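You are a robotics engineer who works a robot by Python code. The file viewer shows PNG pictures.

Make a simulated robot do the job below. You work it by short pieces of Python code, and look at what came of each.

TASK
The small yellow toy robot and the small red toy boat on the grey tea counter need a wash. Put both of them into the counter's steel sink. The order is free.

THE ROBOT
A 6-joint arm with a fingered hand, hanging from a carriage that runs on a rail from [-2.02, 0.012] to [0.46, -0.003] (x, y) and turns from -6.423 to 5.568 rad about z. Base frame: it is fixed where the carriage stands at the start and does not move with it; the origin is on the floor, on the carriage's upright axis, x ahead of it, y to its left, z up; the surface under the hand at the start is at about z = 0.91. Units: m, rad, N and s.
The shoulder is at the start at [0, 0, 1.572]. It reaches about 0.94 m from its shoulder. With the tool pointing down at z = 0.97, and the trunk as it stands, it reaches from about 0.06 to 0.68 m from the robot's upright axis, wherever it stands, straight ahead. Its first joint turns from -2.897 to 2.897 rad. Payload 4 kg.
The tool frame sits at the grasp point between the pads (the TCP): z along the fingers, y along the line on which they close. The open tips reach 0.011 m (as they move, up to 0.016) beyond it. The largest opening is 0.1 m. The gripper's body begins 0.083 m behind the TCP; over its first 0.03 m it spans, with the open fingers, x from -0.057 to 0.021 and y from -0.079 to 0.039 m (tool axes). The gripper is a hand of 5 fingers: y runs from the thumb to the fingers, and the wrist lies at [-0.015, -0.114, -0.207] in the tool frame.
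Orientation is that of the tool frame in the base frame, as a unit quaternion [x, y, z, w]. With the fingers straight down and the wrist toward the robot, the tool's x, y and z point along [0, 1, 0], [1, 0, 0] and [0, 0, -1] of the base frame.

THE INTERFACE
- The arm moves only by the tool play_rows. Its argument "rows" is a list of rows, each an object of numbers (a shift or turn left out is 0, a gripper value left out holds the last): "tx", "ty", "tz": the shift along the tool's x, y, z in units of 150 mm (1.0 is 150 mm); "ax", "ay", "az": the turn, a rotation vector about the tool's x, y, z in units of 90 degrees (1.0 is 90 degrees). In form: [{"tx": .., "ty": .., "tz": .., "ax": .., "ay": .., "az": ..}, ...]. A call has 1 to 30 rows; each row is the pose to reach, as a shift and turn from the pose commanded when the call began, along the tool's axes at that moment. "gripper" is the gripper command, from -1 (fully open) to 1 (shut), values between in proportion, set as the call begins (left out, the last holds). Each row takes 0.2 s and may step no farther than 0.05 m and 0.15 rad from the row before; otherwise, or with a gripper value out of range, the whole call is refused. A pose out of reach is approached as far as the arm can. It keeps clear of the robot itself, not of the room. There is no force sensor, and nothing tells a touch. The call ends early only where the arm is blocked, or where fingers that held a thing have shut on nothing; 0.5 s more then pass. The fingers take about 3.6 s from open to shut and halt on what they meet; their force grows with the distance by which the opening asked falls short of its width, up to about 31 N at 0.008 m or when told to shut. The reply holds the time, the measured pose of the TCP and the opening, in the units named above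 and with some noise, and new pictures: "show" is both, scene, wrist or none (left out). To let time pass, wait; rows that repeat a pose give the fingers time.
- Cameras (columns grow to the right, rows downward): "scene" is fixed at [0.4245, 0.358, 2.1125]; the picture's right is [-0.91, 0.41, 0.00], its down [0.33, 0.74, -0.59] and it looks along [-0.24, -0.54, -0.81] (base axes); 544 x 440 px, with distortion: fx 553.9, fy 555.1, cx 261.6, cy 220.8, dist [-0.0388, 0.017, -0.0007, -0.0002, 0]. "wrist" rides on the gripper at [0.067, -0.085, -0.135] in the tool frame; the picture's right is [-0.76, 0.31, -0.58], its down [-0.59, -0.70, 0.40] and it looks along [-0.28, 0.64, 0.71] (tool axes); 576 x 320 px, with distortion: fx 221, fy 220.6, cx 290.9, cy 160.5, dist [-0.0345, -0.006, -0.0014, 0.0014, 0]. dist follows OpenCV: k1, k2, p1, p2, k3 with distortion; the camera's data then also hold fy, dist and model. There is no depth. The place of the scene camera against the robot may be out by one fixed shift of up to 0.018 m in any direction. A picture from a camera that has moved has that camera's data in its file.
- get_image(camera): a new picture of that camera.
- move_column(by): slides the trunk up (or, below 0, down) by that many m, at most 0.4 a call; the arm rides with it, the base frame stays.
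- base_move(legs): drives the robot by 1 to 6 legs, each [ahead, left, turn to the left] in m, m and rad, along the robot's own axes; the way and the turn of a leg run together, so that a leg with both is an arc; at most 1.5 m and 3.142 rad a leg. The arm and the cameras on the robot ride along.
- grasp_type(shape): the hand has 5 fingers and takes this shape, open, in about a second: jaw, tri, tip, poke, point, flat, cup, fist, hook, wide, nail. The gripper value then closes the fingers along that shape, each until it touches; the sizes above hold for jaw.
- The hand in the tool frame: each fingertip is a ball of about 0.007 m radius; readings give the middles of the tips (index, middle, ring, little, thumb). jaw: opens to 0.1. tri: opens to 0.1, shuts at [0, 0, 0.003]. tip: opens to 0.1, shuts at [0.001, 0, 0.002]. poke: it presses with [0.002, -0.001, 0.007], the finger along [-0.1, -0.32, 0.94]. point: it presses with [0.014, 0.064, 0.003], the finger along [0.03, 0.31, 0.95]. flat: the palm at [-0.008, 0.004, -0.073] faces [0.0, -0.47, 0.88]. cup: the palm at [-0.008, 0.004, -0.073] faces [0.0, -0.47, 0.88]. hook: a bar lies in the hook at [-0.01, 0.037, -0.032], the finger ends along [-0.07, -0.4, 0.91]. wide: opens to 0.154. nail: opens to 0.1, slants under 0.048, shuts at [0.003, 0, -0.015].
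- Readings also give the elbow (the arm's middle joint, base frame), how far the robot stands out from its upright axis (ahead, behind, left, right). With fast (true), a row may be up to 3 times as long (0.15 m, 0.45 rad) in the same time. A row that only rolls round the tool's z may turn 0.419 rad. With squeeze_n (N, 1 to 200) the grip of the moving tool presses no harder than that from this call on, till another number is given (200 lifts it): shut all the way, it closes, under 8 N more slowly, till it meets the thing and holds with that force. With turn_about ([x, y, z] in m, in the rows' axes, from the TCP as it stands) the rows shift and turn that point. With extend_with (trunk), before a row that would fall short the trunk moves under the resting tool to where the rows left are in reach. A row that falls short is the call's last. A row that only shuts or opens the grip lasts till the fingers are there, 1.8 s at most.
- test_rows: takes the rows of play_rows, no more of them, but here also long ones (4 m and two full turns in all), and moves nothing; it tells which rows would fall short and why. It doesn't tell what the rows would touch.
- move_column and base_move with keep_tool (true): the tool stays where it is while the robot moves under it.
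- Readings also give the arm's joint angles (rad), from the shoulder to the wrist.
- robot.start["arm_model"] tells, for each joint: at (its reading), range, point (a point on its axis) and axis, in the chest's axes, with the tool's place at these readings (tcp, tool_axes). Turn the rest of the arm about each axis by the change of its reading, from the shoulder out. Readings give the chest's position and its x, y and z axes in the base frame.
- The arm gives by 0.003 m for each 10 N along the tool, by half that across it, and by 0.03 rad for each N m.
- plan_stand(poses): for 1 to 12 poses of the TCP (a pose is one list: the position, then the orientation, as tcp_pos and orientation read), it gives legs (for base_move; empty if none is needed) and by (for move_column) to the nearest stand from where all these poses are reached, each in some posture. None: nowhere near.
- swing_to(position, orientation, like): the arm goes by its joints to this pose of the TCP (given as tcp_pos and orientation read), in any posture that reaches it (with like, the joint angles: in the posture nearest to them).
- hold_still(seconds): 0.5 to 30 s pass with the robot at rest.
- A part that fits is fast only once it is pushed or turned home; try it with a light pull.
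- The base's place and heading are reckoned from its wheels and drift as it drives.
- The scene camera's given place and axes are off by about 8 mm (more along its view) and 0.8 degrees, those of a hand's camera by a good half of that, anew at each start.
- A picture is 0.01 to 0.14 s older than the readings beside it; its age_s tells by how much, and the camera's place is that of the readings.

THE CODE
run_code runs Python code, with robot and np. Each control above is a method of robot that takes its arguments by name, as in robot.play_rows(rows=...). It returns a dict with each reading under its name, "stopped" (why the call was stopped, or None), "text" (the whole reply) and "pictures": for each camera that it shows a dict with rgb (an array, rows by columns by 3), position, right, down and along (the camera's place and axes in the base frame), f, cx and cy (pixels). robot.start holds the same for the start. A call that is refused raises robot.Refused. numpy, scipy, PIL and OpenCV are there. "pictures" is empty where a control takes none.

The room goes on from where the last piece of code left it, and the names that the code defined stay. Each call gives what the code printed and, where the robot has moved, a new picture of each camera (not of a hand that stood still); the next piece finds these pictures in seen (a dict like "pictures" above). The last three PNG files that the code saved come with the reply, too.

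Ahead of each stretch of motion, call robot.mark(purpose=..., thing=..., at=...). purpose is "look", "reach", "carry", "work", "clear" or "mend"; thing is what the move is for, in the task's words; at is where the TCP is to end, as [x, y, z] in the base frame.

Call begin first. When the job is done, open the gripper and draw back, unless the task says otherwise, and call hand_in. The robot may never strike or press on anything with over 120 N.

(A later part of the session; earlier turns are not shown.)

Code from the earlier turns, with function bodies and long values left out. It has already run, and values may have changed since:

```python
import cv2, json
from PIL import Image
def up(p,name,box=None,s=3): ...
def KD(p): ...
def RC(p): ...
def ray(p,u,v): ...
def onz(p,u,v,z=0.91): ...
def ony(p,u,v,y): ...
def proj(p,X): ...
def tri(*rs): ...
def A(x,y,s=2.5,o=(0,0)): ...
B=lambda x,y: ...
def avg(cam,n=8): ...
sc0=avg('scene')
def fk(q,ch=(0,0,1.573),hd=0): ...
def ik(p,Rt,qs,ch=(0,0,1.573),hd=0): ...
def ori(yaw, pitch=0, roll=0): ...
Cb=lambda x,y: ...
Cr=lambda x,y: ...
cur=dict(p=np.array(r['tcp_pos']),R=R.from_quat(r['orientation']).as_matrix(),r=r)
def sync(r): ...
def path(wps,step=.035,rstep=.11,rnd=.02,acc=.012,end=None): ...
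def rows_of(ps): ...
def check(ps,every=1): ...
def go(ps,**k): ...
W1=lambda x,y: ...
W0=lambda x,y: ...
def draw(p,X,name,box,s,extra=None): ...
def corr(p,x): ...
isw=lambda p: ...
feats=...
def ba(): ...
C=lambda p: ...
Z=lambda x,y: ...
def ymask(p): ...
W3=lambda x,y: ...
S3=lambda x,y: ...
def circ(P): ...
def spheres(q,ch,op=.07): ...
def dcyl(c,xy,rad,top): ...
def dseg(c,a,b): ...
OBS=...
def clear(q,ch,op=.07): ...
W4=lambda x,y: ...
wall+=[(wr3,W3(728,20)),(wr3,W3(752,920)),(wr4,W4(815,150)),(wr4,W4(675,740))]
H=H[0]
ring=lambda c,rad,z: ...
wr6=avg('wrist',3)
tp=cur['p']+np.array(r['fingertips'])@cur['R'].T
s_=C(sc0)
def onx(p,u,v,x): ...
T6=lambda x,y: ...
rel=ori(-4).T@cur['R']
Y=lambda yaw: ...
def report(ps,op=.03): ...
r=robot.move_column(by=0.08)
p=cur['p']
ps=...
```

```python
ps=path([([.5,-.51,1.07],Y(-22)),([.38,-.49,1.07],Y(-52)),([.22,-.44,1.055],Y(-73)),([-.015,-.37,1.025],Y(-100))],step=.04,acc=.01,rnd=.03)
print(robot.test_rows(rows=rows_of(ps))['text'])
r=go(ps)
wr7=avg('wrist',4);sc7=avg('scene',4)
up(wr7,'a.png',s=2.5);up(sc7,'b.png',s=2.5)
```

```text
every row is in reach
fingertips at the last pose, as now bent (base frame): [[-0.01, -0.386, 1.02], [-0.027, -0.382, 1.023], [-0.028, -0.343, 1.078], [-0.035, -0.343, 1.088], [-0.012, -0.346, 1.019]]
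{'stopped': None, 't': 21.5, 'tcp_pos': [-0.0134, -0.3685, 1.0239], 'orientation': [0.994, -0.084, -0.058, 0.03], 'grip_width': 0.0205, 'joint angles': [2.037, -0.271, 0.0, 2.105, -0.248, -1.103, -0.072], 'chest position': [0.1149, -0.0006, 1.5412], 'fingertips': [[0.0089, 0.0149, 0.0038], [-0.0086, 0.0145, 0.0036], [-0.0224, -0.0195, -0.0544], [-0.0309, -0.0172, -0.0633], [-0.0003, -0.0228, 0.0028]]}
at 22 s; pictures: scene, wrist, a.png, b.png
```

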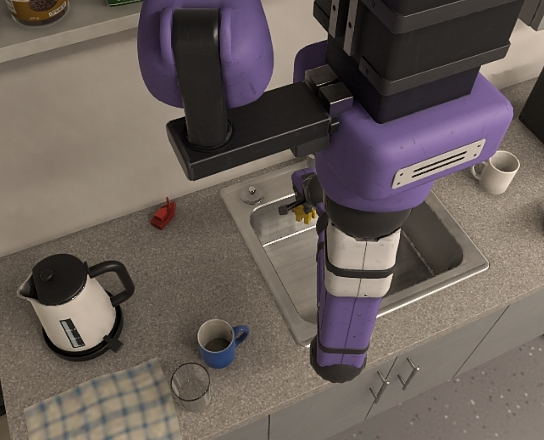

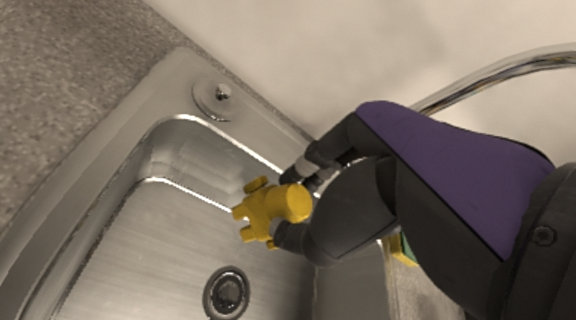

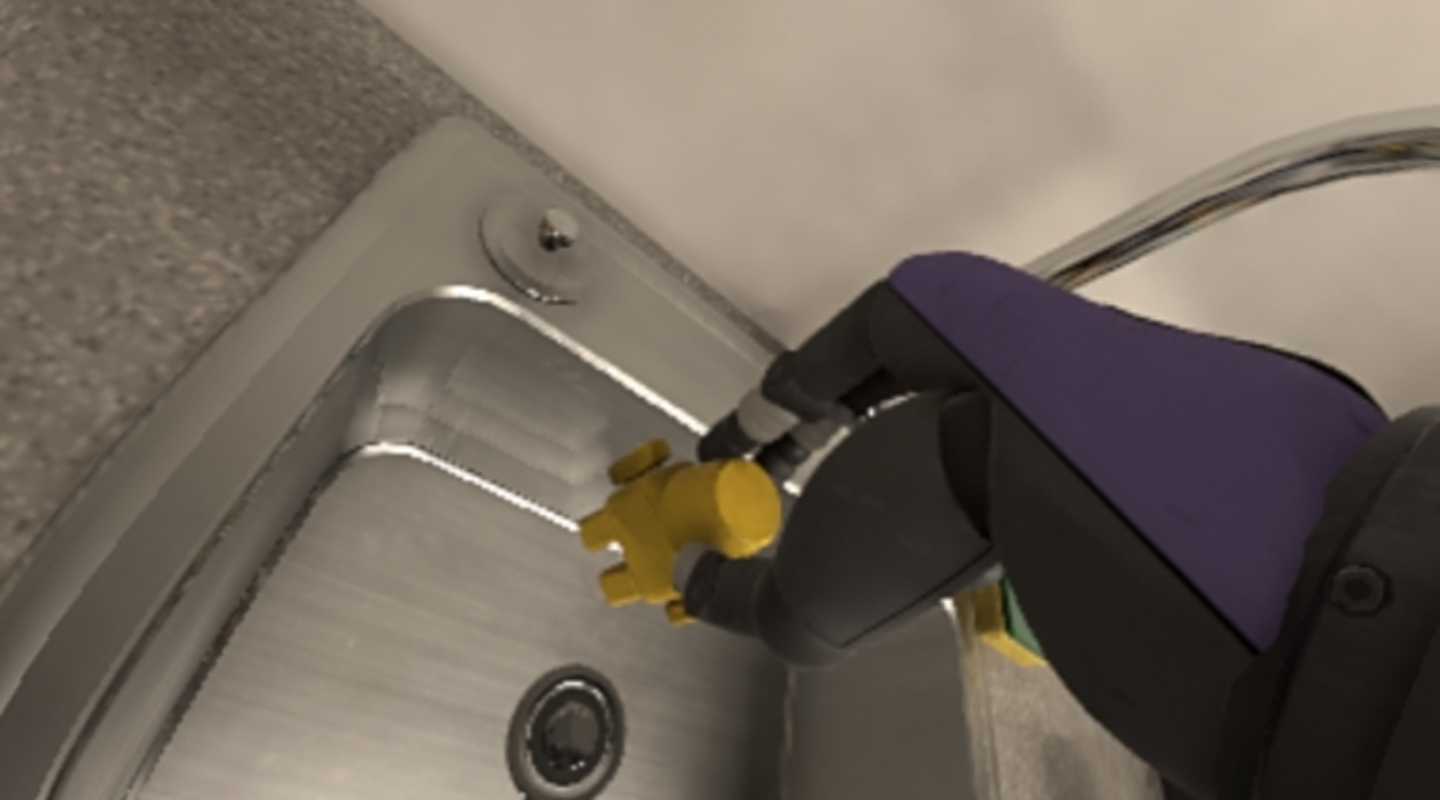

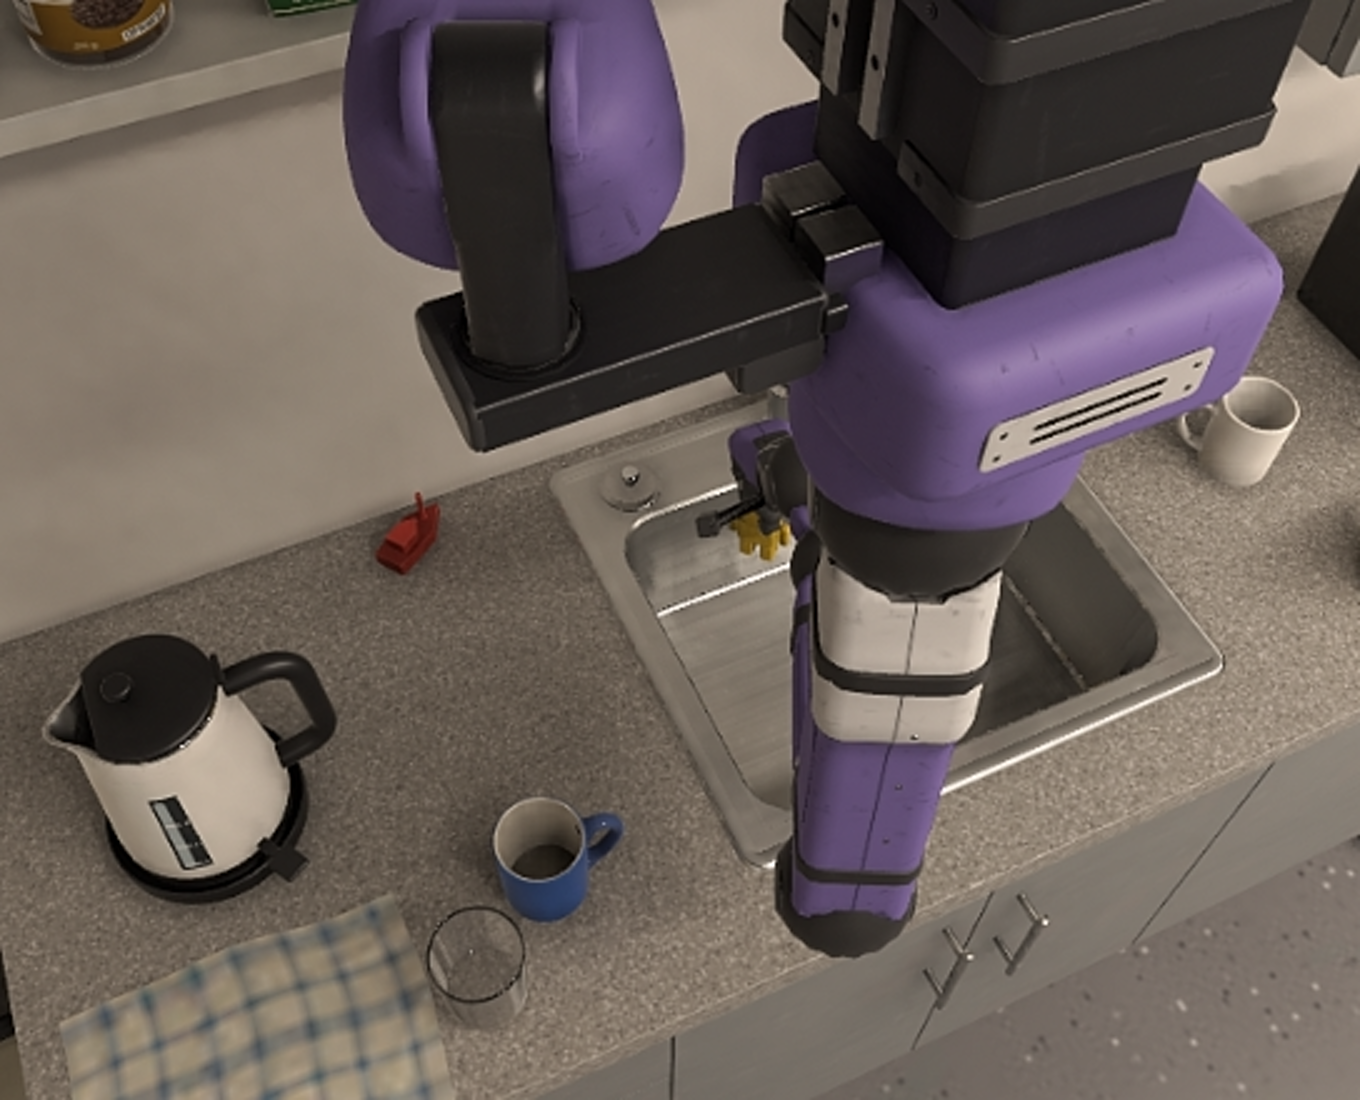

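```python
up(wr7,'a.png',(195,258,259,320),s=14);up(sc0,'b.png',(320,242,364,282),s=20)
print(tri(ray(C(sc0),*A(854,653)),ray(C(wr7),*A(566,735))))
print('plug knob',tri(ray(C(sc7),*A(630,472)),ray(C(wr7),*A(559,230))))
for z in(.72,.73,.74,.75,.76):print(z,[onz(C(sc0),*A(*q),z) for q in[(660,613),(930,513),(1030,610)]],[onz(C(wr7),*A(*q),z) for q in[(420,456),(570,525),(788,740),(230,630)]])
```

```text
(array([-0.1396, -0.3236,  0.7261]), [np.float64(0.006863978074441685), np.float64(0.00686397807444177)])
plug knob (array([ 0.0567, -0.5137,  0.9446]), [np.float64(0.005410575369562648), np.float64(0.005410575369562637)])
0.72 [array([ 0.0353, -0.4742,  0.72  ]), array([-0.3376, -0.4718,  0.72  ]), array([-0.3719, -0.2956,  0.72  ])] [array([ 0.0429, -0.4682,  0.72  ]), array([-0.0855, -0.4696,  0.72  ]), array([-0.3675, -0.3633,  0.72  ]), array([ 0.086 , -0.3264,  0.72  ])]
0.73 [array([ 0.038 , -0.4682,  0.73  ]), array([-0.3321, -0.4658,  0.73  ]), array([-0.3662, -0.2909,  0.73  ])] [array([ 0.0439, -0.4639,  0.73  ]), array([-0.0816, -0.4653,  0.73  ]), array([-0.3569, -0.3615,  0.73  ]), array([ 0.0859, -0.3255,  0.73  ])]
0.74 [array([ 0.0408, -0.4622,  0.74  ]), array([-0.3267, -0.4598,  0.74  ]), array([-0.3605, -0.2862,  0.74  ])] [array([ 0.0448, -0.4595,  0.74  ]), array([-0.0776, -0.4609,  0.74  ]), array([-0.3462, -0.3597,  0.74  ]), array([ 0.0858, -0.3245,  0.74  ])]
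0.75 [array([ 0.0435, -0.4562,  0.75  ]), array([-0.3212, -0.4538,  0.75  ]), array([-0.3548, -0.2815,  0.75  ])] [array([ 0.0457, -0.4552,  0.75  ]), array([-0.0736, -0.4566,  0.75  ]), array([-0.3356, -0.3578,  0.75  ]), array([ 0.0857, -0.3235,  0.75  ])]
0.76 [array([ 0.0463, -0.4502,  0.76  ]), array([-0.3158, -0.4478,  0.76  ]), array([-0.3491, -0.2768,  0.76  ])] [array([ 0.0467, -0.4509,  0.76  ]), array([-0.0697, -0.4522,  0.76  ]), array([-0.325, -0.356,  0.76 ]), array([ 0.0856, -0.3226,  0.76  ])]
at 22 s; pictures: a.png, b.png
```

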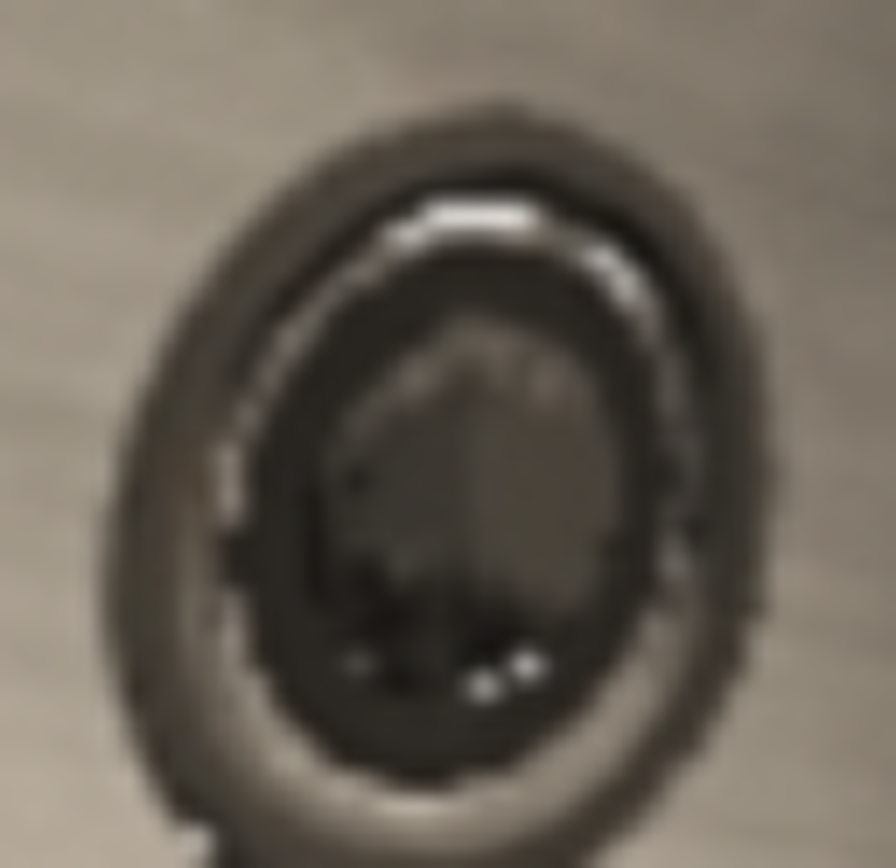

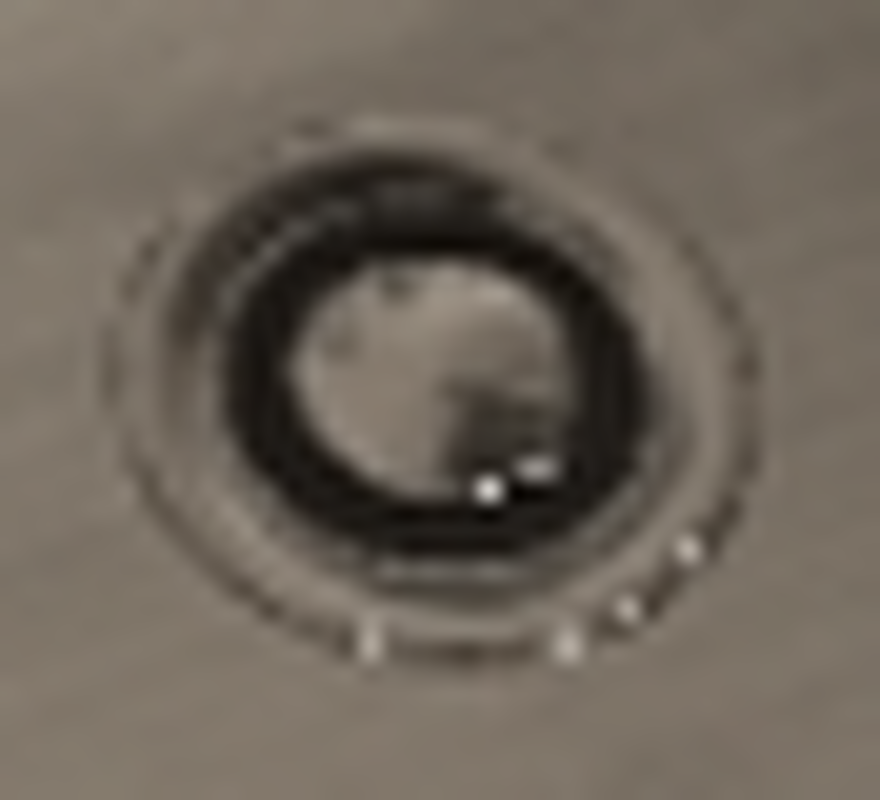

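```python
feats['drain']=[(sc0,A(432,390,20,(320,242))),(wr7,A(438,505,14,(195,258)))]
feats['pknob']=[(sc7,A(630,472)),(wr7,A(559,230))]
wall+=[(wr7,A(335,8)),(wr7,A(600,199)),(wr7,A(780,340)),(sc7,A(680,412))]
xc=ba()
PR=np.array([-.05,-.25,.85])
robot.mark(purpose='carry',thing='yellow toy robot',at=[-.05,-.25,.81])
ps=path([([-.045,-.27,.94],Y(-104)),(PR,Y(-105))],step=.035,acc=.01,rnd=.03)
report(ps)
r=go(ps)
wr8=avg('wrist',4);sc8=avg('scene',4)
up(wr8,'a.png',s=2.5)
```

```text
cost 51.126397209868905 93 sc [ 0.0085  0.0021  0.024  -0.0042 -0.0049  0.0082] wr [-0.      0.0027 -0.0013 -0.0063 -0.0126  0.0155] z,wall [ 0.9135 -0.5944 -0.0098] [0.0024 0.0023 0.0022]
head [ 0.5065 -0.5077  1.012 ] [0.0015 0.006  0.009 ]
foot [ 0.511  -0.4993  0.9144] [0.0009 0.0018 0.003 ]
knob [ 0.5785 -0.3307  1.1495] [0.0016 0.0011 0.003 ]
switch [ 0.5119 -0.2302  0.9535] [0.0011 0.0012 0.0036]
c1 [ 0.733 -0.186  0.915] [0.0017 0.0016 0.0029]
c2 [ 0.4384 -0.1812  0.9155] [0.0012 0.0012 0.0028]
head2 [ 0.5859 -0.5144  0.9978] [0.0017 0.0018 0.0024]
l1 [ 0.5895 -0.4957  0.9152] [0.0015 0.0015 0.003 ]
l2 [ 0.569  -0.521   0.9149] [0.0013 0.0018 0.003 ]
drain [-0.1326 -0.3232  0.7201] [0.0041 0.0018 0.008 ]
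pknob [ 0.0604 -0.5098  0.9457] [0.0014 0.0072 0.0068]
[-0.015 -0.364  1.02 ] [ 2.04 -0.28  0.    2.1  -0.25 -1.1  -0.07] 0.0 [((0.069, 'palm2'), 'tap'), ((0.172, 'fore'), 'mug')] [0.14 0.06 1.17]
[-0.018 -0.353  1.011] [ 2.08 -0.31  0.    2.1  -0.27 -1.06 -0.08] 0.0 [((0.065, 'palm'), 'tap'), ((0.173, 'fore'), 'mug')] [0.15 0.07 1.18]
[-0.024 -0.335  0.995] [ 2.15 -0.35  0.    2.08 -0.31 -1.   -0.09] 0.0 [((0.061, 'palm'), 'tap'), ((0.172, 'fore'), 'mug')] [0.16 0.08 1.18]
[-0.032 -0.311  0.974] [ 2.25 -0.4   0.    2.05 -0.38 -0.92 -0.12] 0.0 [((0.067, 'palm'), 'tap'), ((0.165, 'cam'), 'mug')] [0.18 0.08 1.18]
[-0.039 -0.287  0.951] [ 2.36 -0.43  0.    2.   -0.44 -0.84 -0.17] 0.0 [((0.083, 'palm'), 'tap'), ((0.154, 'cam'), 'mug')] [0.2  0.08 1.19]
[-0.045 -0.27   0.924] [ 2.45 -0.45  0.    1.92 -0.47 -0.76 -0.23] 0.0 [((0.108, 'palm'), 'tap'), ((0.146, 'cam'), 'mug')] [0.21 0.08 1.19]
[-0.047 -0.26   0.894] [ 2.5  -0.44  0.    1.82 -0.47 -0.68 -0.29] 0.0 [((0.137, 'palm'), 'tap'), ((0.142, 'cam'), 'mug')] [0.22 0.07 1.19]
[-0.049 -0.254  0.87 ] [ 2.53 -0.43  0.    1.74 -0.46 -0.62 -0.34] 0.0 [((0.142, 'cam'), 'mug'), ((0.159, 'palm'), 'tap')] [0.21 0.07 1.19]
[-0.05  -0.251  0.855] [ 2.54 -0.42  0.    1.68 -0.45 -0.58 -0.37] 0.0 [((0.138, 'fore'), 'mug'), ((0.166, 'el'), 'glass')] [0.21 0.07 1.19]
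[-0.05 -0.25  0.85] [ 2.55 -0.42  0.    1.66 -0.45 -0.56 -0.38] 0.0 [((0.137, 'fore'), 'mug'), ((0.166, 'el'), 'glass')] [0.21 0.06 1.19]
{'stopped': None, 't': 23.9, 'tcp_pos': [-0.0519, -0.2499, 0.849], 'orientation': [0.99, -0.127, -0.059, 0.03], 'grip_width': 0.0204, 'joint angles': [2.555, -0.417, 0.0, 1.658, -0.461, -0.559, -0.382], 'chest position': [0.1149, -0.0005, 1.5412], 'fingertips': [[0.0089, 0.0149, 0.0038], [-0.0086, 0.0145, 0.0036], [-0.0224, -0.0195, -0.0544], [-0.0309, -0.0172, -0.0633], [-0.0003, -0.0228, 0.0028]]}
at 24 s; pictures: scene, wrist, a.png
```

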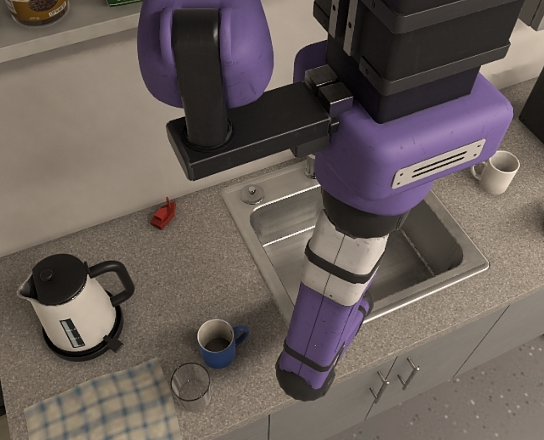

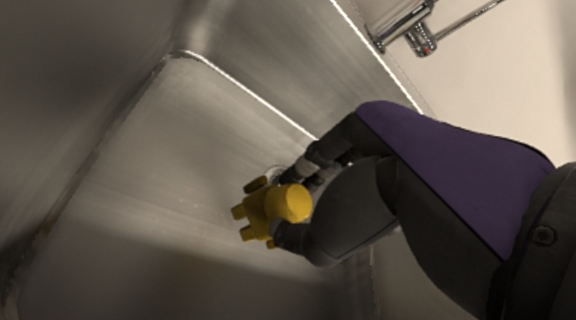

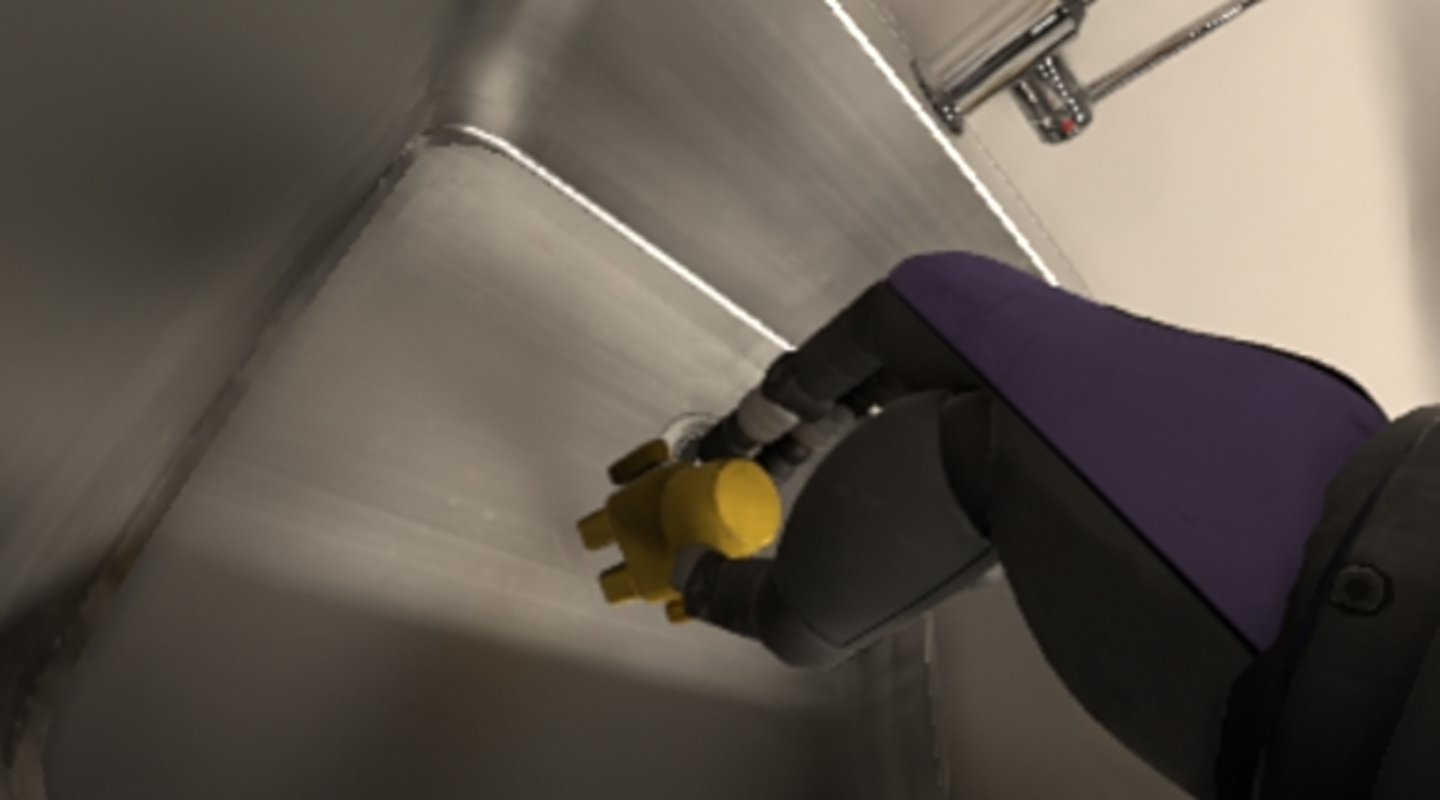

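```python
for p,uv in wall: print(isw(p),onz(C(p),*uv,xc[12]))
xa=np.r_[0.0067,0.0018,0.0106,-0.0002,-0.0004,-0.0014,-0.0003,0.0035,-0.0016,-0.0048,-0.0121,0.004]
Ca=lambda p:corr(p,xa[6:12] if isw(p) else xa[:6])
def ridge(p,us,line,hw=4):
    g=p['rgb'].astype(float).sum(2);out=[]
    for u in us:
        v0=int(round(np.interp(u,[line[0][0],line[1][0]],[line[0][1],line[1][1]])));vs=np.arange(v0-hw,v0+hw+1);w_=g[vs,u];w_=np.clip(w_-(w_.max()+np.median(w_))/2,0,None)
        out.append((u,(vs*w_).sum()/w_.sum()))
    return out
e7=ridge(wr7,range(172,226,6),[A(420,456),A(570,525)]);e8=ridge(wr8,range(205,312,10),[A(500,145),A(790,348)]);es=ridge(sc0,range(268,330,8),[A(660,613),A(930,513)])
for nm,F in(('old',Ca),('new',C)):
    for z in(.71,.72,.73,.74,.75):
        print(nm,z,[round(np.mean([onz(F(p),*uv,z)[1] for uv in e]),4) for p,e in((wr7,e7),(wr8,e8),(sc0,es))],'far',onz(F(wr7),*A(788,740),z)[0].round(4),onz(F(wr8),*A(930,660),z)[0].round(4),onz(F(sc0),*A(1030,610),z)[0].round(4),
          'drain r',np.linalg.norm(onz(F(wr8),*A(700,412),z)-onz(F(wr7),*feats['drain'][1][1],z)).round(4),np.linalg.norm(onz(F(wr8),*A(664,430),z)-onz(F(wr7),*feats['drain'][1][1],z)).round(4),np.linalg.norm(onz(F(wr7),*A(490,105,14,(195,258)),z)-onz(F(wr7),*feats['drain'][1][1],z)).round(4))
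    print('rim',[onz(F(p),*A(*uv),.91) for p,uv in((wr7,(600,360)),(wr8,(940,130)),(sc7,(700,497)))])
```

```text
False [ 0.6174 -0.5984  0.9135]
False [ 0.3904 -0.5923  0.9135]
False [ 0.1515 -0.5896  0.9135]
True [ 0.5    -0.5959  0.9135]
True [ 0.6641 -0.5985  0.9135]
True [ 0.4941 -0.5968  0.9135]
True [ 0.4295 -0.5947  0.9135]
True [ 0.7624 -0.6014  0.9135]
True [ 0.7295 -0.5976  0.9135]
True [ 0.5585 -0.5949  0.9135]
True [ 0.7529 -0.5961  0.9135]
True [ 0.6148 -0.5958  0.9135]
True [ 0.2069 -0.5836  0.9135]
True [ 0.0447 -0.5934  0.9135]
True [-0.1221 -0.5935  0.9135]
False [-0.0374 -0.5908  0.9135]
old 0.71 [np.float64(-0.4743), np.float64(-0.5033), np.float64(-0.4802)] far -0.3782 -0.3989 -0.3776 drain r 0.0648 0.049 0.0495
old 0.72 [np.float64(-0.4699), np.float64(-0.4906), np.float64(-0.4742)] far -0.3675 -0.3816 -0.3719 drain r 0.0577 0.0452 0.0483
old 0.73 [np.float64(-0.4656), np.float64(-0.4779), np.float64(-0.4682)] far -0.3569 -0.3642 -0.3662 drain r 0.0508 0.042 0.0472
old 0.74 [np.float64(-0.4612), np.float64(-0.4652), np.float64(-0.4622)] far -0.3463 -0.3469 -0.3605 drain r 0.0441 0.0396 0.046
old 0.75 [np.float64(-0.4568), np.float64(-0.4525), np.float64(-0.4562)] far -0.3356 -0.3295 -0.3548 drain r 0.0378 0.0381 0.0449
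rim [array([ 0.0052, -0.4806,  0.91  ]), array([-0.1352, -0.4987,  0.91  ]), array([-0.015 , -0.4805,  0.91  ])]
new 0.71 [np.float64(-0.4762), np.float64(-0.5056), np.float64(-0.4746)] far -0.3728 -0.3939 -0.361 drain r 0.0644 0.047 0.0494
new 0.72 [np.float64(-0.4718), np.float64(-0.4929), np.float64(-0.4687)] far -0.3623 -0.3768 -0.3554 drain r 0.0572 0.043 0.0482
new 0.73 [np.float64(-0.4674), np.float64(-0.4802), np.float64(-0.4627)] far -0.3518 -0.3596 -0.3498 drain r 0.0501 0.0396 0.0471
new 0.74 [np.float64(-0.463), np.float64(-0.4675), np.float64(-0.4567)] far -0.3413 -0.3425 -0.3442 drain r 0.0432 0.037 0.0459
new 0.75 [np.float64(-0.4587), np.float64(-0.4547), np.float64(-0.4508)] far -0.3307 -0.3254 -0.3386 drain r 0.0367 0.0353 0.0448
rim [array([ 0.0052, -0.4821,  0.91  ]), array([-0.1389, -0.5009,  0.91  ]), array([-0.0066, -0.4741,  0.91  ])]
at 24 s; pictures: none, as the robot has not moved
```

```python
r=go(path([(np.r_[cur['p'][:2],.812],cur['R'])],step=.015,acc=.008,end=.003))
wr9=avg('wrist',4)
def side(ps,box,s,name):
    Image.fromarray(np.hstack([(255*(cv2.resize(p['rgb'][box[1]:box[3],box[0]:box[2]],None,fx=s,fy=s,interpolation=cv2.INTER_CUBIC)/255.)**.7).astype(np.uint8) for p in ps])).save(name)
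side([wr8,wr9],(190,150,330,280),5,'a.png')
```

```text
{'stopped': None, 't': 25.6, 'tcp_pos': [-0.0528, -0.2511, 0.8166], 'orientation': [0.99, -0.127, -0.061, 0.031], 'grip_width': 0.0206, 'joint angles': [2.538, -0.374, 0.0, 1.515, -0.422, -0.463, -0.426], 'chest position': [0.1146, -0.0006, 1.5412], 'fingertips': [[0.0089, 0.0149, 0.0038], [-0.0086, 0.0145, 0.0036], [-0.0224, -0.0195, -0.0544], [-0.0309, -0.0172, -0.0633], [-0.0003, -0.0228, 0.0028]]}
at 26 s; pictures: scene, wrist, a.png
```

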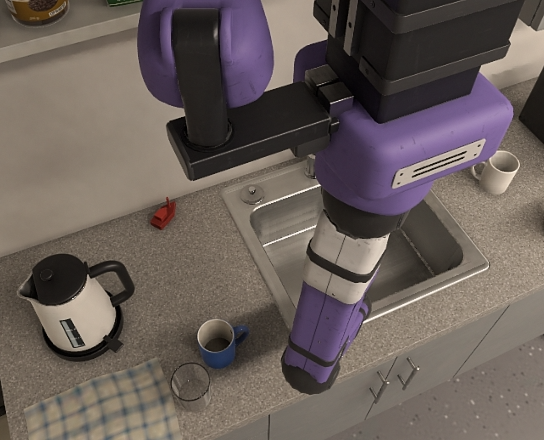

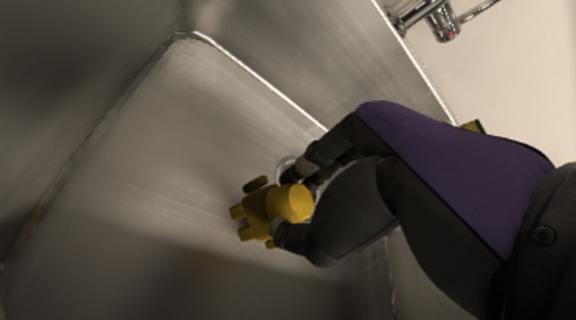

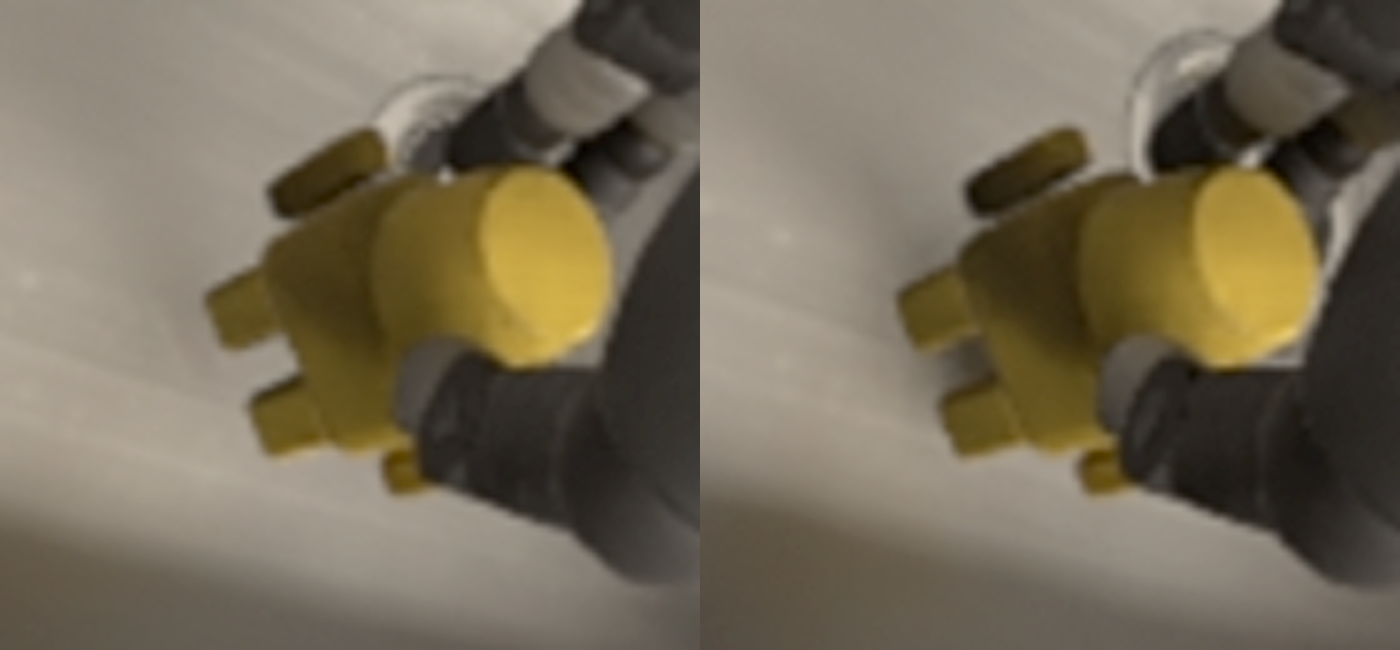

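```python
robot.mark(purpose='clear',thing='yellow toy robot',at=[-.05,-.255,.95])
r=robot.play_rows(rows=[{}],gripper=-0.1);sync(r)
TR=np.array([-.053,-.249])
OBS['toy']=lambda c:min(dcyl(c,TR,.016,.827),dcyl(c,TR,.034,.795))
def dsink(c):
    d=min(.088-c[0],c[0]+.37,-.105-c[1],c[1]+.47)
    if d<0: return c[2]-.912
    return np.hypot(d,max(c[2]-.912,0))
OBS['sink']=dsink
for F in(Ca,C):
    print([onz(F(sc7),*Cb(*q),z) for q,z in[((425,880),.909),((215,775),.909),((725,245),.923),((615,385),.929)]],onz(F(sc7),*Cb(850,135),.909))
Rb=ori(-55,0,-28)
p=cur['p']
ps=path([(p+[0,0,.06],cur['R']),([-.01,-.3,.99],ori(-95,-2,-10)),([.17,-.45,1.02],ori(-68,0,-22))],step=.04,acc=.01,rnd=.02)
report(ps,.055)
for P_,M in(([.305,-.545,.925],Rb),([.305,-.53,1.0],Rb)):
    q,e=ik(np.array(P_),M,[1.2,.2,0,1.4,0,-.9,0],r['chest position']);print(q,e,clear(q,r['chest position'],.05))
for P_,yaw in(([-.12,-.395,.755],-90),([-.08,-.395,.755],-75),([-.15,-.395,.755],-100),([-.03,-.39,.755],-55)):
    q,e=ik(np.array(P_),ori(yaw,0,-28),[2.2,.2,0,1.,0,-.5,-.5],r['chest position']);print(P_,q,round(e,3),clear(q,r['chest position'],.05))
```

```text
{'stopped': None, 't': 27.1, 'tcp_pos': [-0.0495, -0.2503, 0.8126], 'orientation': [0.99, -0.127, -0.058, 0.031], 'grip_width': 0.0554, 'joint angles': [2.538, -0.372, 0.0, 1.503, -0.422, -0.456, -0.429], 'chest position': [0.1149, -0.0006, 1.5412], 'fingertips': [[0.0092, 0.0346, 0.0035], [-0.0092, 0.0349, 0.0036], [-0.0233, -0.0178, -0.0425], [-0.033, -0.0166, -0.0501], [0.0008, -0.0367, 0.0032]]}
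[array([ 0.3147, -0.5158,  0.909 ]), array([ 0.333 , -0.5409,  0.909 ]), array([ 0.2524, -0.5813,  0.923 ]), array([ 0.2724, -0.5616,  0.929 ])] [ 0.2305 -0.6026  0.909 ]
[array([ 0.3184, -0.5129,  0.909 ]), array([ 0.3364, -0.5381,  0.909 ]), array([ 0.2564, -0.5769,  0.923 ]), array([ 0.2762, -0.5576,  0.929 ])] [ 0.2347 -0.5978  0.909 ]
[-0.049 -0.25   0.818] [ 2.53 -0.38  0.    1.53 -0.42 -0.47 -0.42] 0.0 [((0.009, 'th'), 'toy'), ((0.019, 'cam'), 'sink')] [0.2  0.06 1.18]
[-0.049 -0.25   0.833] [ 2.54 -0.4   0.    1.59 -0.44 -0.51 -0.4 ] 0.0 [((0.009, 'th'), 'toy'), ((0.032, 'cam'), 'sink')] [0.21 0.06 1.18]
[-0.049 -0.251  0.857] [ 2.54 -0.43  0.    1.69 -0.46 -0.58 -0.36] 0.0 [((0.021, 'th'), 'toy'), ((0.054, 'cam'), 'sink')] [0.21 0.07 1.19]
[-0.043 -0.258  0.889] [ 2.49 -0.45  0.    1.81 -0.46 -0.66 -0.32] 0.0 [((0.049, 'th'), 'toy'), ((0.083, 'cam'), 'sink')] [0.22 0.08 1.19]
[-0.032 -0.272  0.923] [ 2.39 -0.46  0.    1.93 -0.43 -0.77 -0.27] 0.0 [((0.083, 'th'), 'toy'), ((0.103, 'thk'), 'sink')] [0.21 0.09 1.19]
[-0.021 -0.286  0.957] [ 2.28 -0.46  0.    2.04 -0.4  -0.88 -0.23] 0.0 [((0.092, 'palm'), 'tap'), ((0.104, 'th'), 'sink')] [0.2  0.1  1.19]
[-0.005 -0.303  0.985] [ 2.14 -0.44  0.    2.12 -0.32 -0.98 -0.22] 0.0 [((0.088, 'palm'), 'tap'), ((0.105, 'idx'), 'sink')] [0.18 0.1  1.19]
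[ 0.021 -0.326  0.995] [ 1.92 -0.42  0.    2.13 -0.1  -1.01 -0.31] 0.0 [((0.092, 'idx'), 'sink'), ((0.112, 'palm'), 'tap')] [0.15 0.11 1.19]
[ 0.051 -0.351  1.   ] [ 1.69 -0.37  0.    2.11  0.14 -1.02 -0.42] 0.0 [((0.081, 'idx'), 'sink'), ((0.129, 'cam'), 'mug')] [0.13 0.1  1.18]
[ 0.08  -0.375  1.005] [ 1.51 -0.31  0.    2.08  0.33 -1.04 -0.53] 0.0 [((0.081, 'idx'), 'sink'), ((0.125, 'cam'), 'mug')] [0.11 0.08 1.18]
[ 0.11 -0.4   1.01] [ 1.38 -0.23  0.    2.04  0.48 -1.06 -0.65] 0.0 [((0.085, 'idx'), 'sink'), ((0.126, 'cam'), 'mug')] [0.11 0.05 1.17]
[ 0.136 -0.421  1.014] [ 1.29 -0.16  0.    1.99  0.57 -1.07 -0.74] 0.0 [((0.089, 'idx'), 'sink'), ((0.13, 'cam'), 'mug')] [0.11 0.02 1.17]
[ 0.154 -0.437  1.017] [ 1.24 -0.11  0.    1.95  0.61 -1.07 -0.79] 0.0 [((0.092, 'idx'), 'sink'), ((0.119, 'mid'), 'wall')] [0.11 0.   1.17]
[ 0.166 -0.446  1.019] [ 1.22 -0.08  0.    1.92  0.64 -1.07 -0.83] 0.0 [((0.094, 'idx'), 'sink'), ((0.11, 'mid'), 'wall')] [ 0.12 -0.01  1.17]
[ 0.17 -0.45  1.02] [ 1.21 -0.06  0.    1.91  0.64 -1.07 -0.84] 0.0 [((0.094, 'idx'), 'sink'), ((0.106, 'mid'), 'wall')] [ 0.12 -0.01  1.17]
[ 1.0521  0.2605  0.      1.1846  0.4173 -0.6691 -0.6519] 6.993829217293023e-11 {'wall': (0.015, 'mid'), 'kettle': (0.114, 'cam'), 'handle': (0.062, 'cam'), 'mug': (0.093, 'fore'), 'glass': (0.155, 'fore'), 'tap': (0.311, 'upper'), 'toy': (0.383, 'fore'), 'sink': (-0.001, 'idx')}
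[ 1.0084  0.2104  0.      1.4907  0.5841 -0.8943 -0.8249] 9.193006191281526e-10 {'wall': (0.03, 'mid'), 'kettle': (0.121, 'cam'), 'handle': (0.054, 'cam'), 'mug': (0.115, 'fore'), 'glass': (0.157, 'fore'), 'tap': (0.316, 'upper'), 'toy': (0.387, 'el'), 'sink': (0.074, 'idx')}
[-0.12, -0.395, 0.755] [ 2.0513  0.1292  0.      0.7703  0.0547 -0.1128 -0.6756] 0.0 {'wall': (0.161, 'midk'), 'kettle': (0.437, 'el'), 'handle': (0.374, 'fore'), 'mug': (0.151, 'fore'), 'glass': (0.244, 'el'), 'tap': (0.099, 'palm'), 'toy': (0.044, 'cam'), 'sink': (0.031, 'midk')}
[-0.08, -0.395, 0.755] [ 2.117   0.0677  0.      0.8482 -0.1787 -0.1416 -0.8769] 0.0 {'wall': (0.164, 'mid'), 'kettle': (0.431, 'cam'), 'handle': (0.383, 'fore'), 'mug': (0.148, 'fore'), 'glass': (0.235, 'el'), 'tap': (0.113, 'palm'), 'toy': (0.041, 'cam'), 'sink': (0.034, 'mid')}
[-0.15, -0.395, 0.755] [ 2.0269  0.2133  0.      0.6453  0.1949 -0.0882 -0.5441] 0.0 {'wall': (0.16, 'midk'), 'kettle': (0.436, 'el'), 'handle': (0.372, 'fore'), 'mug': (0.163, 'fore'), 'glass': (0.26, 'el'), 'tap': (0.098, 'palm'), 'toy': (0.052, 'cam'), 'sink': (0.03, 'midk')}
[-0.03, -0.39, 0.755] [ 2.2183  0.0523  0.      0.8467 -0.4875 -0.2166 -1.1473] 0.0 {'wall': (0.17, 'mid'), 'kettle': (0.435, 'cam'), 'handle': (0.393, 'el'), 'mug': (0.155, 'fore'), 'glass': (0.237, 'el'), 'tap': (0.151, 'palm'), 'toy': (0.04, 'cam'), 'sink': (0.039, 'cam')}
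at 27 s; pictures: scene, wrist
```

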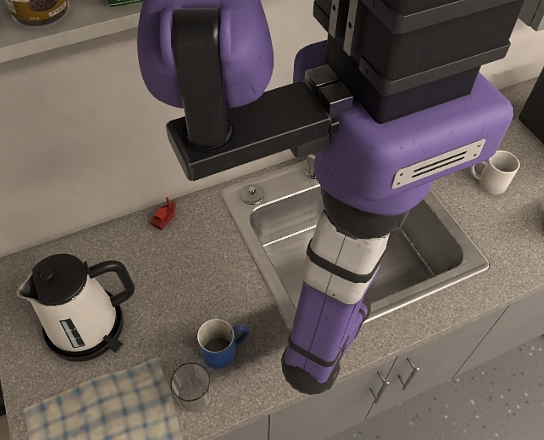

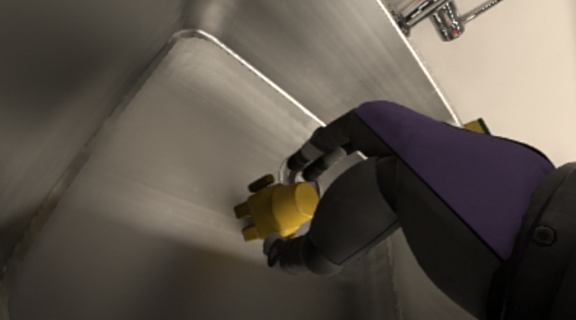

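```python
robot.mark(purpose='reach',thing='red toy boat',at=[.305,-.545,.925])
ps=path([(p+[0,0,.06],cur['R']),([-.01,-.3,.99],ori(-95,-2,-10)),([.19,-.47,1.015],ori(-64,0,-22))],step=.04,acc=.01,rnd=.02)
r=go(ps)
wrA=avg('wrist',6);scA=avg('scene',6)
print(proj(Ca(wrA),[[.305,-.545,.925]]))
up(wrA,'a.png',s=2.5)
```

```text
{'stopped': None, 't': 30.7, 'tcp_pos': [0.1876, -0.4715, 1.0143], 'orientation': [0.957, 0.219, -0.183, 0.042], 'grip_width': 0.0546, 'joint angles': [1.236, -0.023, 0.0, 1.847, 0.483, -1.07, -0.759], 'chest position': [0.1148, -0.0006, 1.5412], 'fingertips': [[0.0092, 0.0346, 0.0035], [-0.0092, 0.0349, 0.0036], [-0.024, -0.017, -0.0416], [-0.0336, -0.0155, -0.0486], [0.0003, -0.0345, 0.0037]]}
[[229.8541  84.8696]]
at 31 s; pictures: scene, wrist, a.png
```

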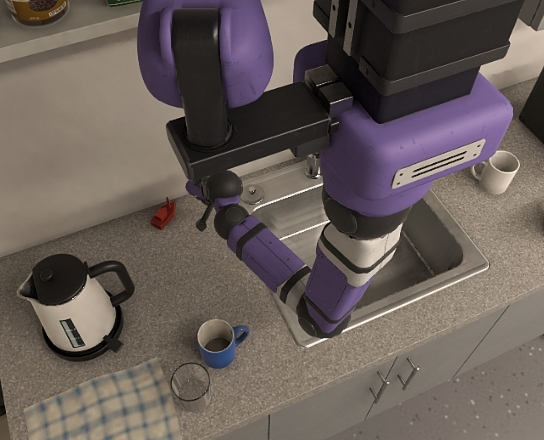

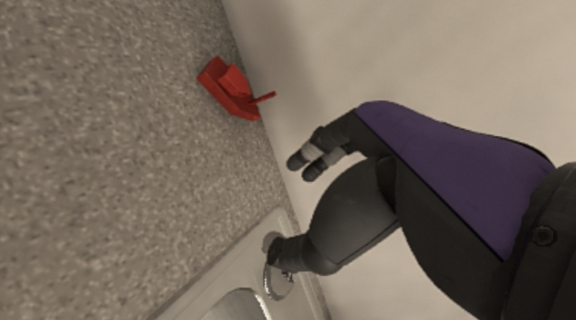

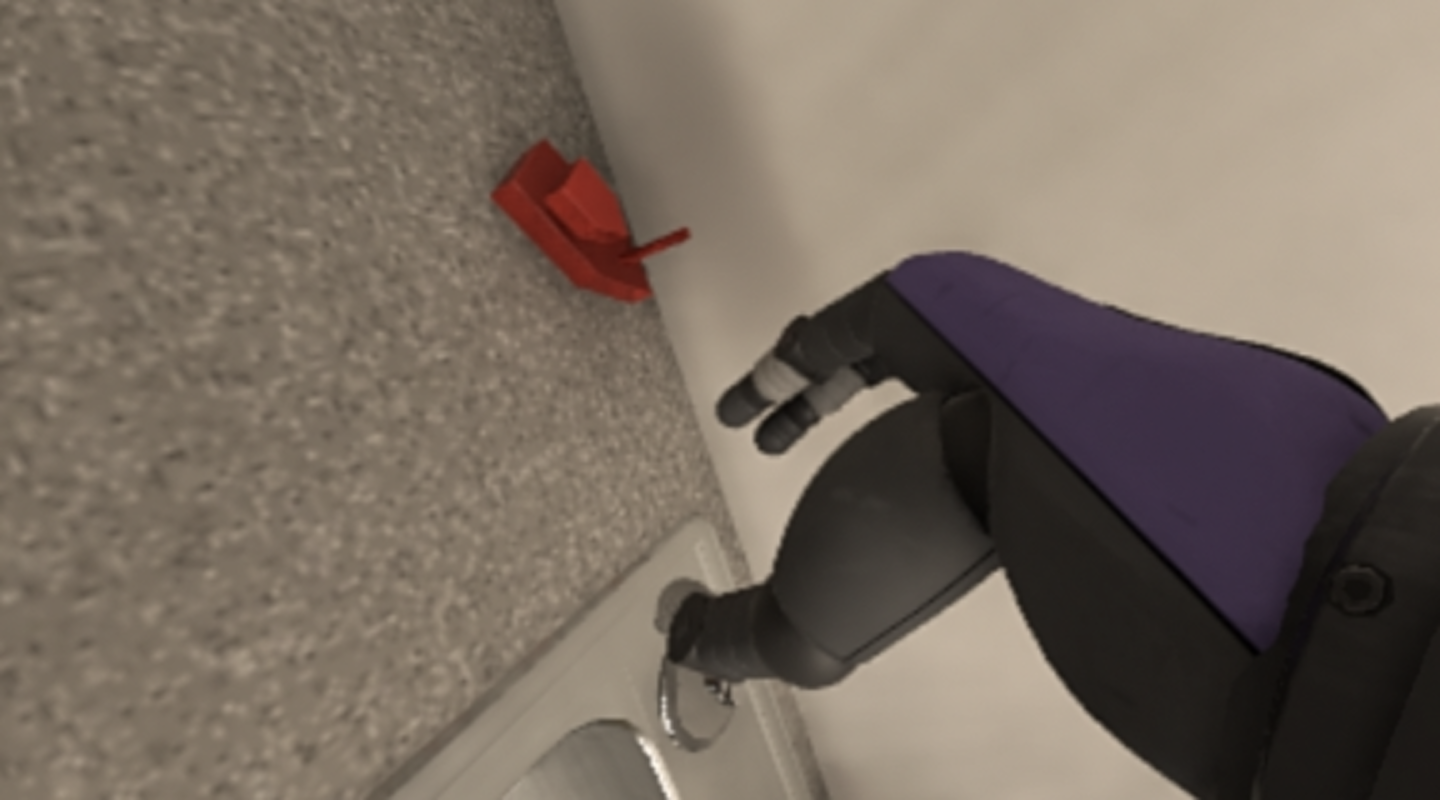

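```python
def upr(p,name,box,s):
    a=cv2.resize(p['rgb'][box[1]:box[3],box[0]:box[2]],None,fx=s,fy=s,interpolation=cv2.INTER_CUBIC).astype(float)
    Image.fromarray(np.clip((a-20)*1.7,0,255).astype(np.uint8)).save(name)
upr(wrA,'a.png',(190,48,284,128),12);upr(scA,'b.png',(142,190,186,236),22)
```

```text
at 31 s; pictures: a.png, b.png
```

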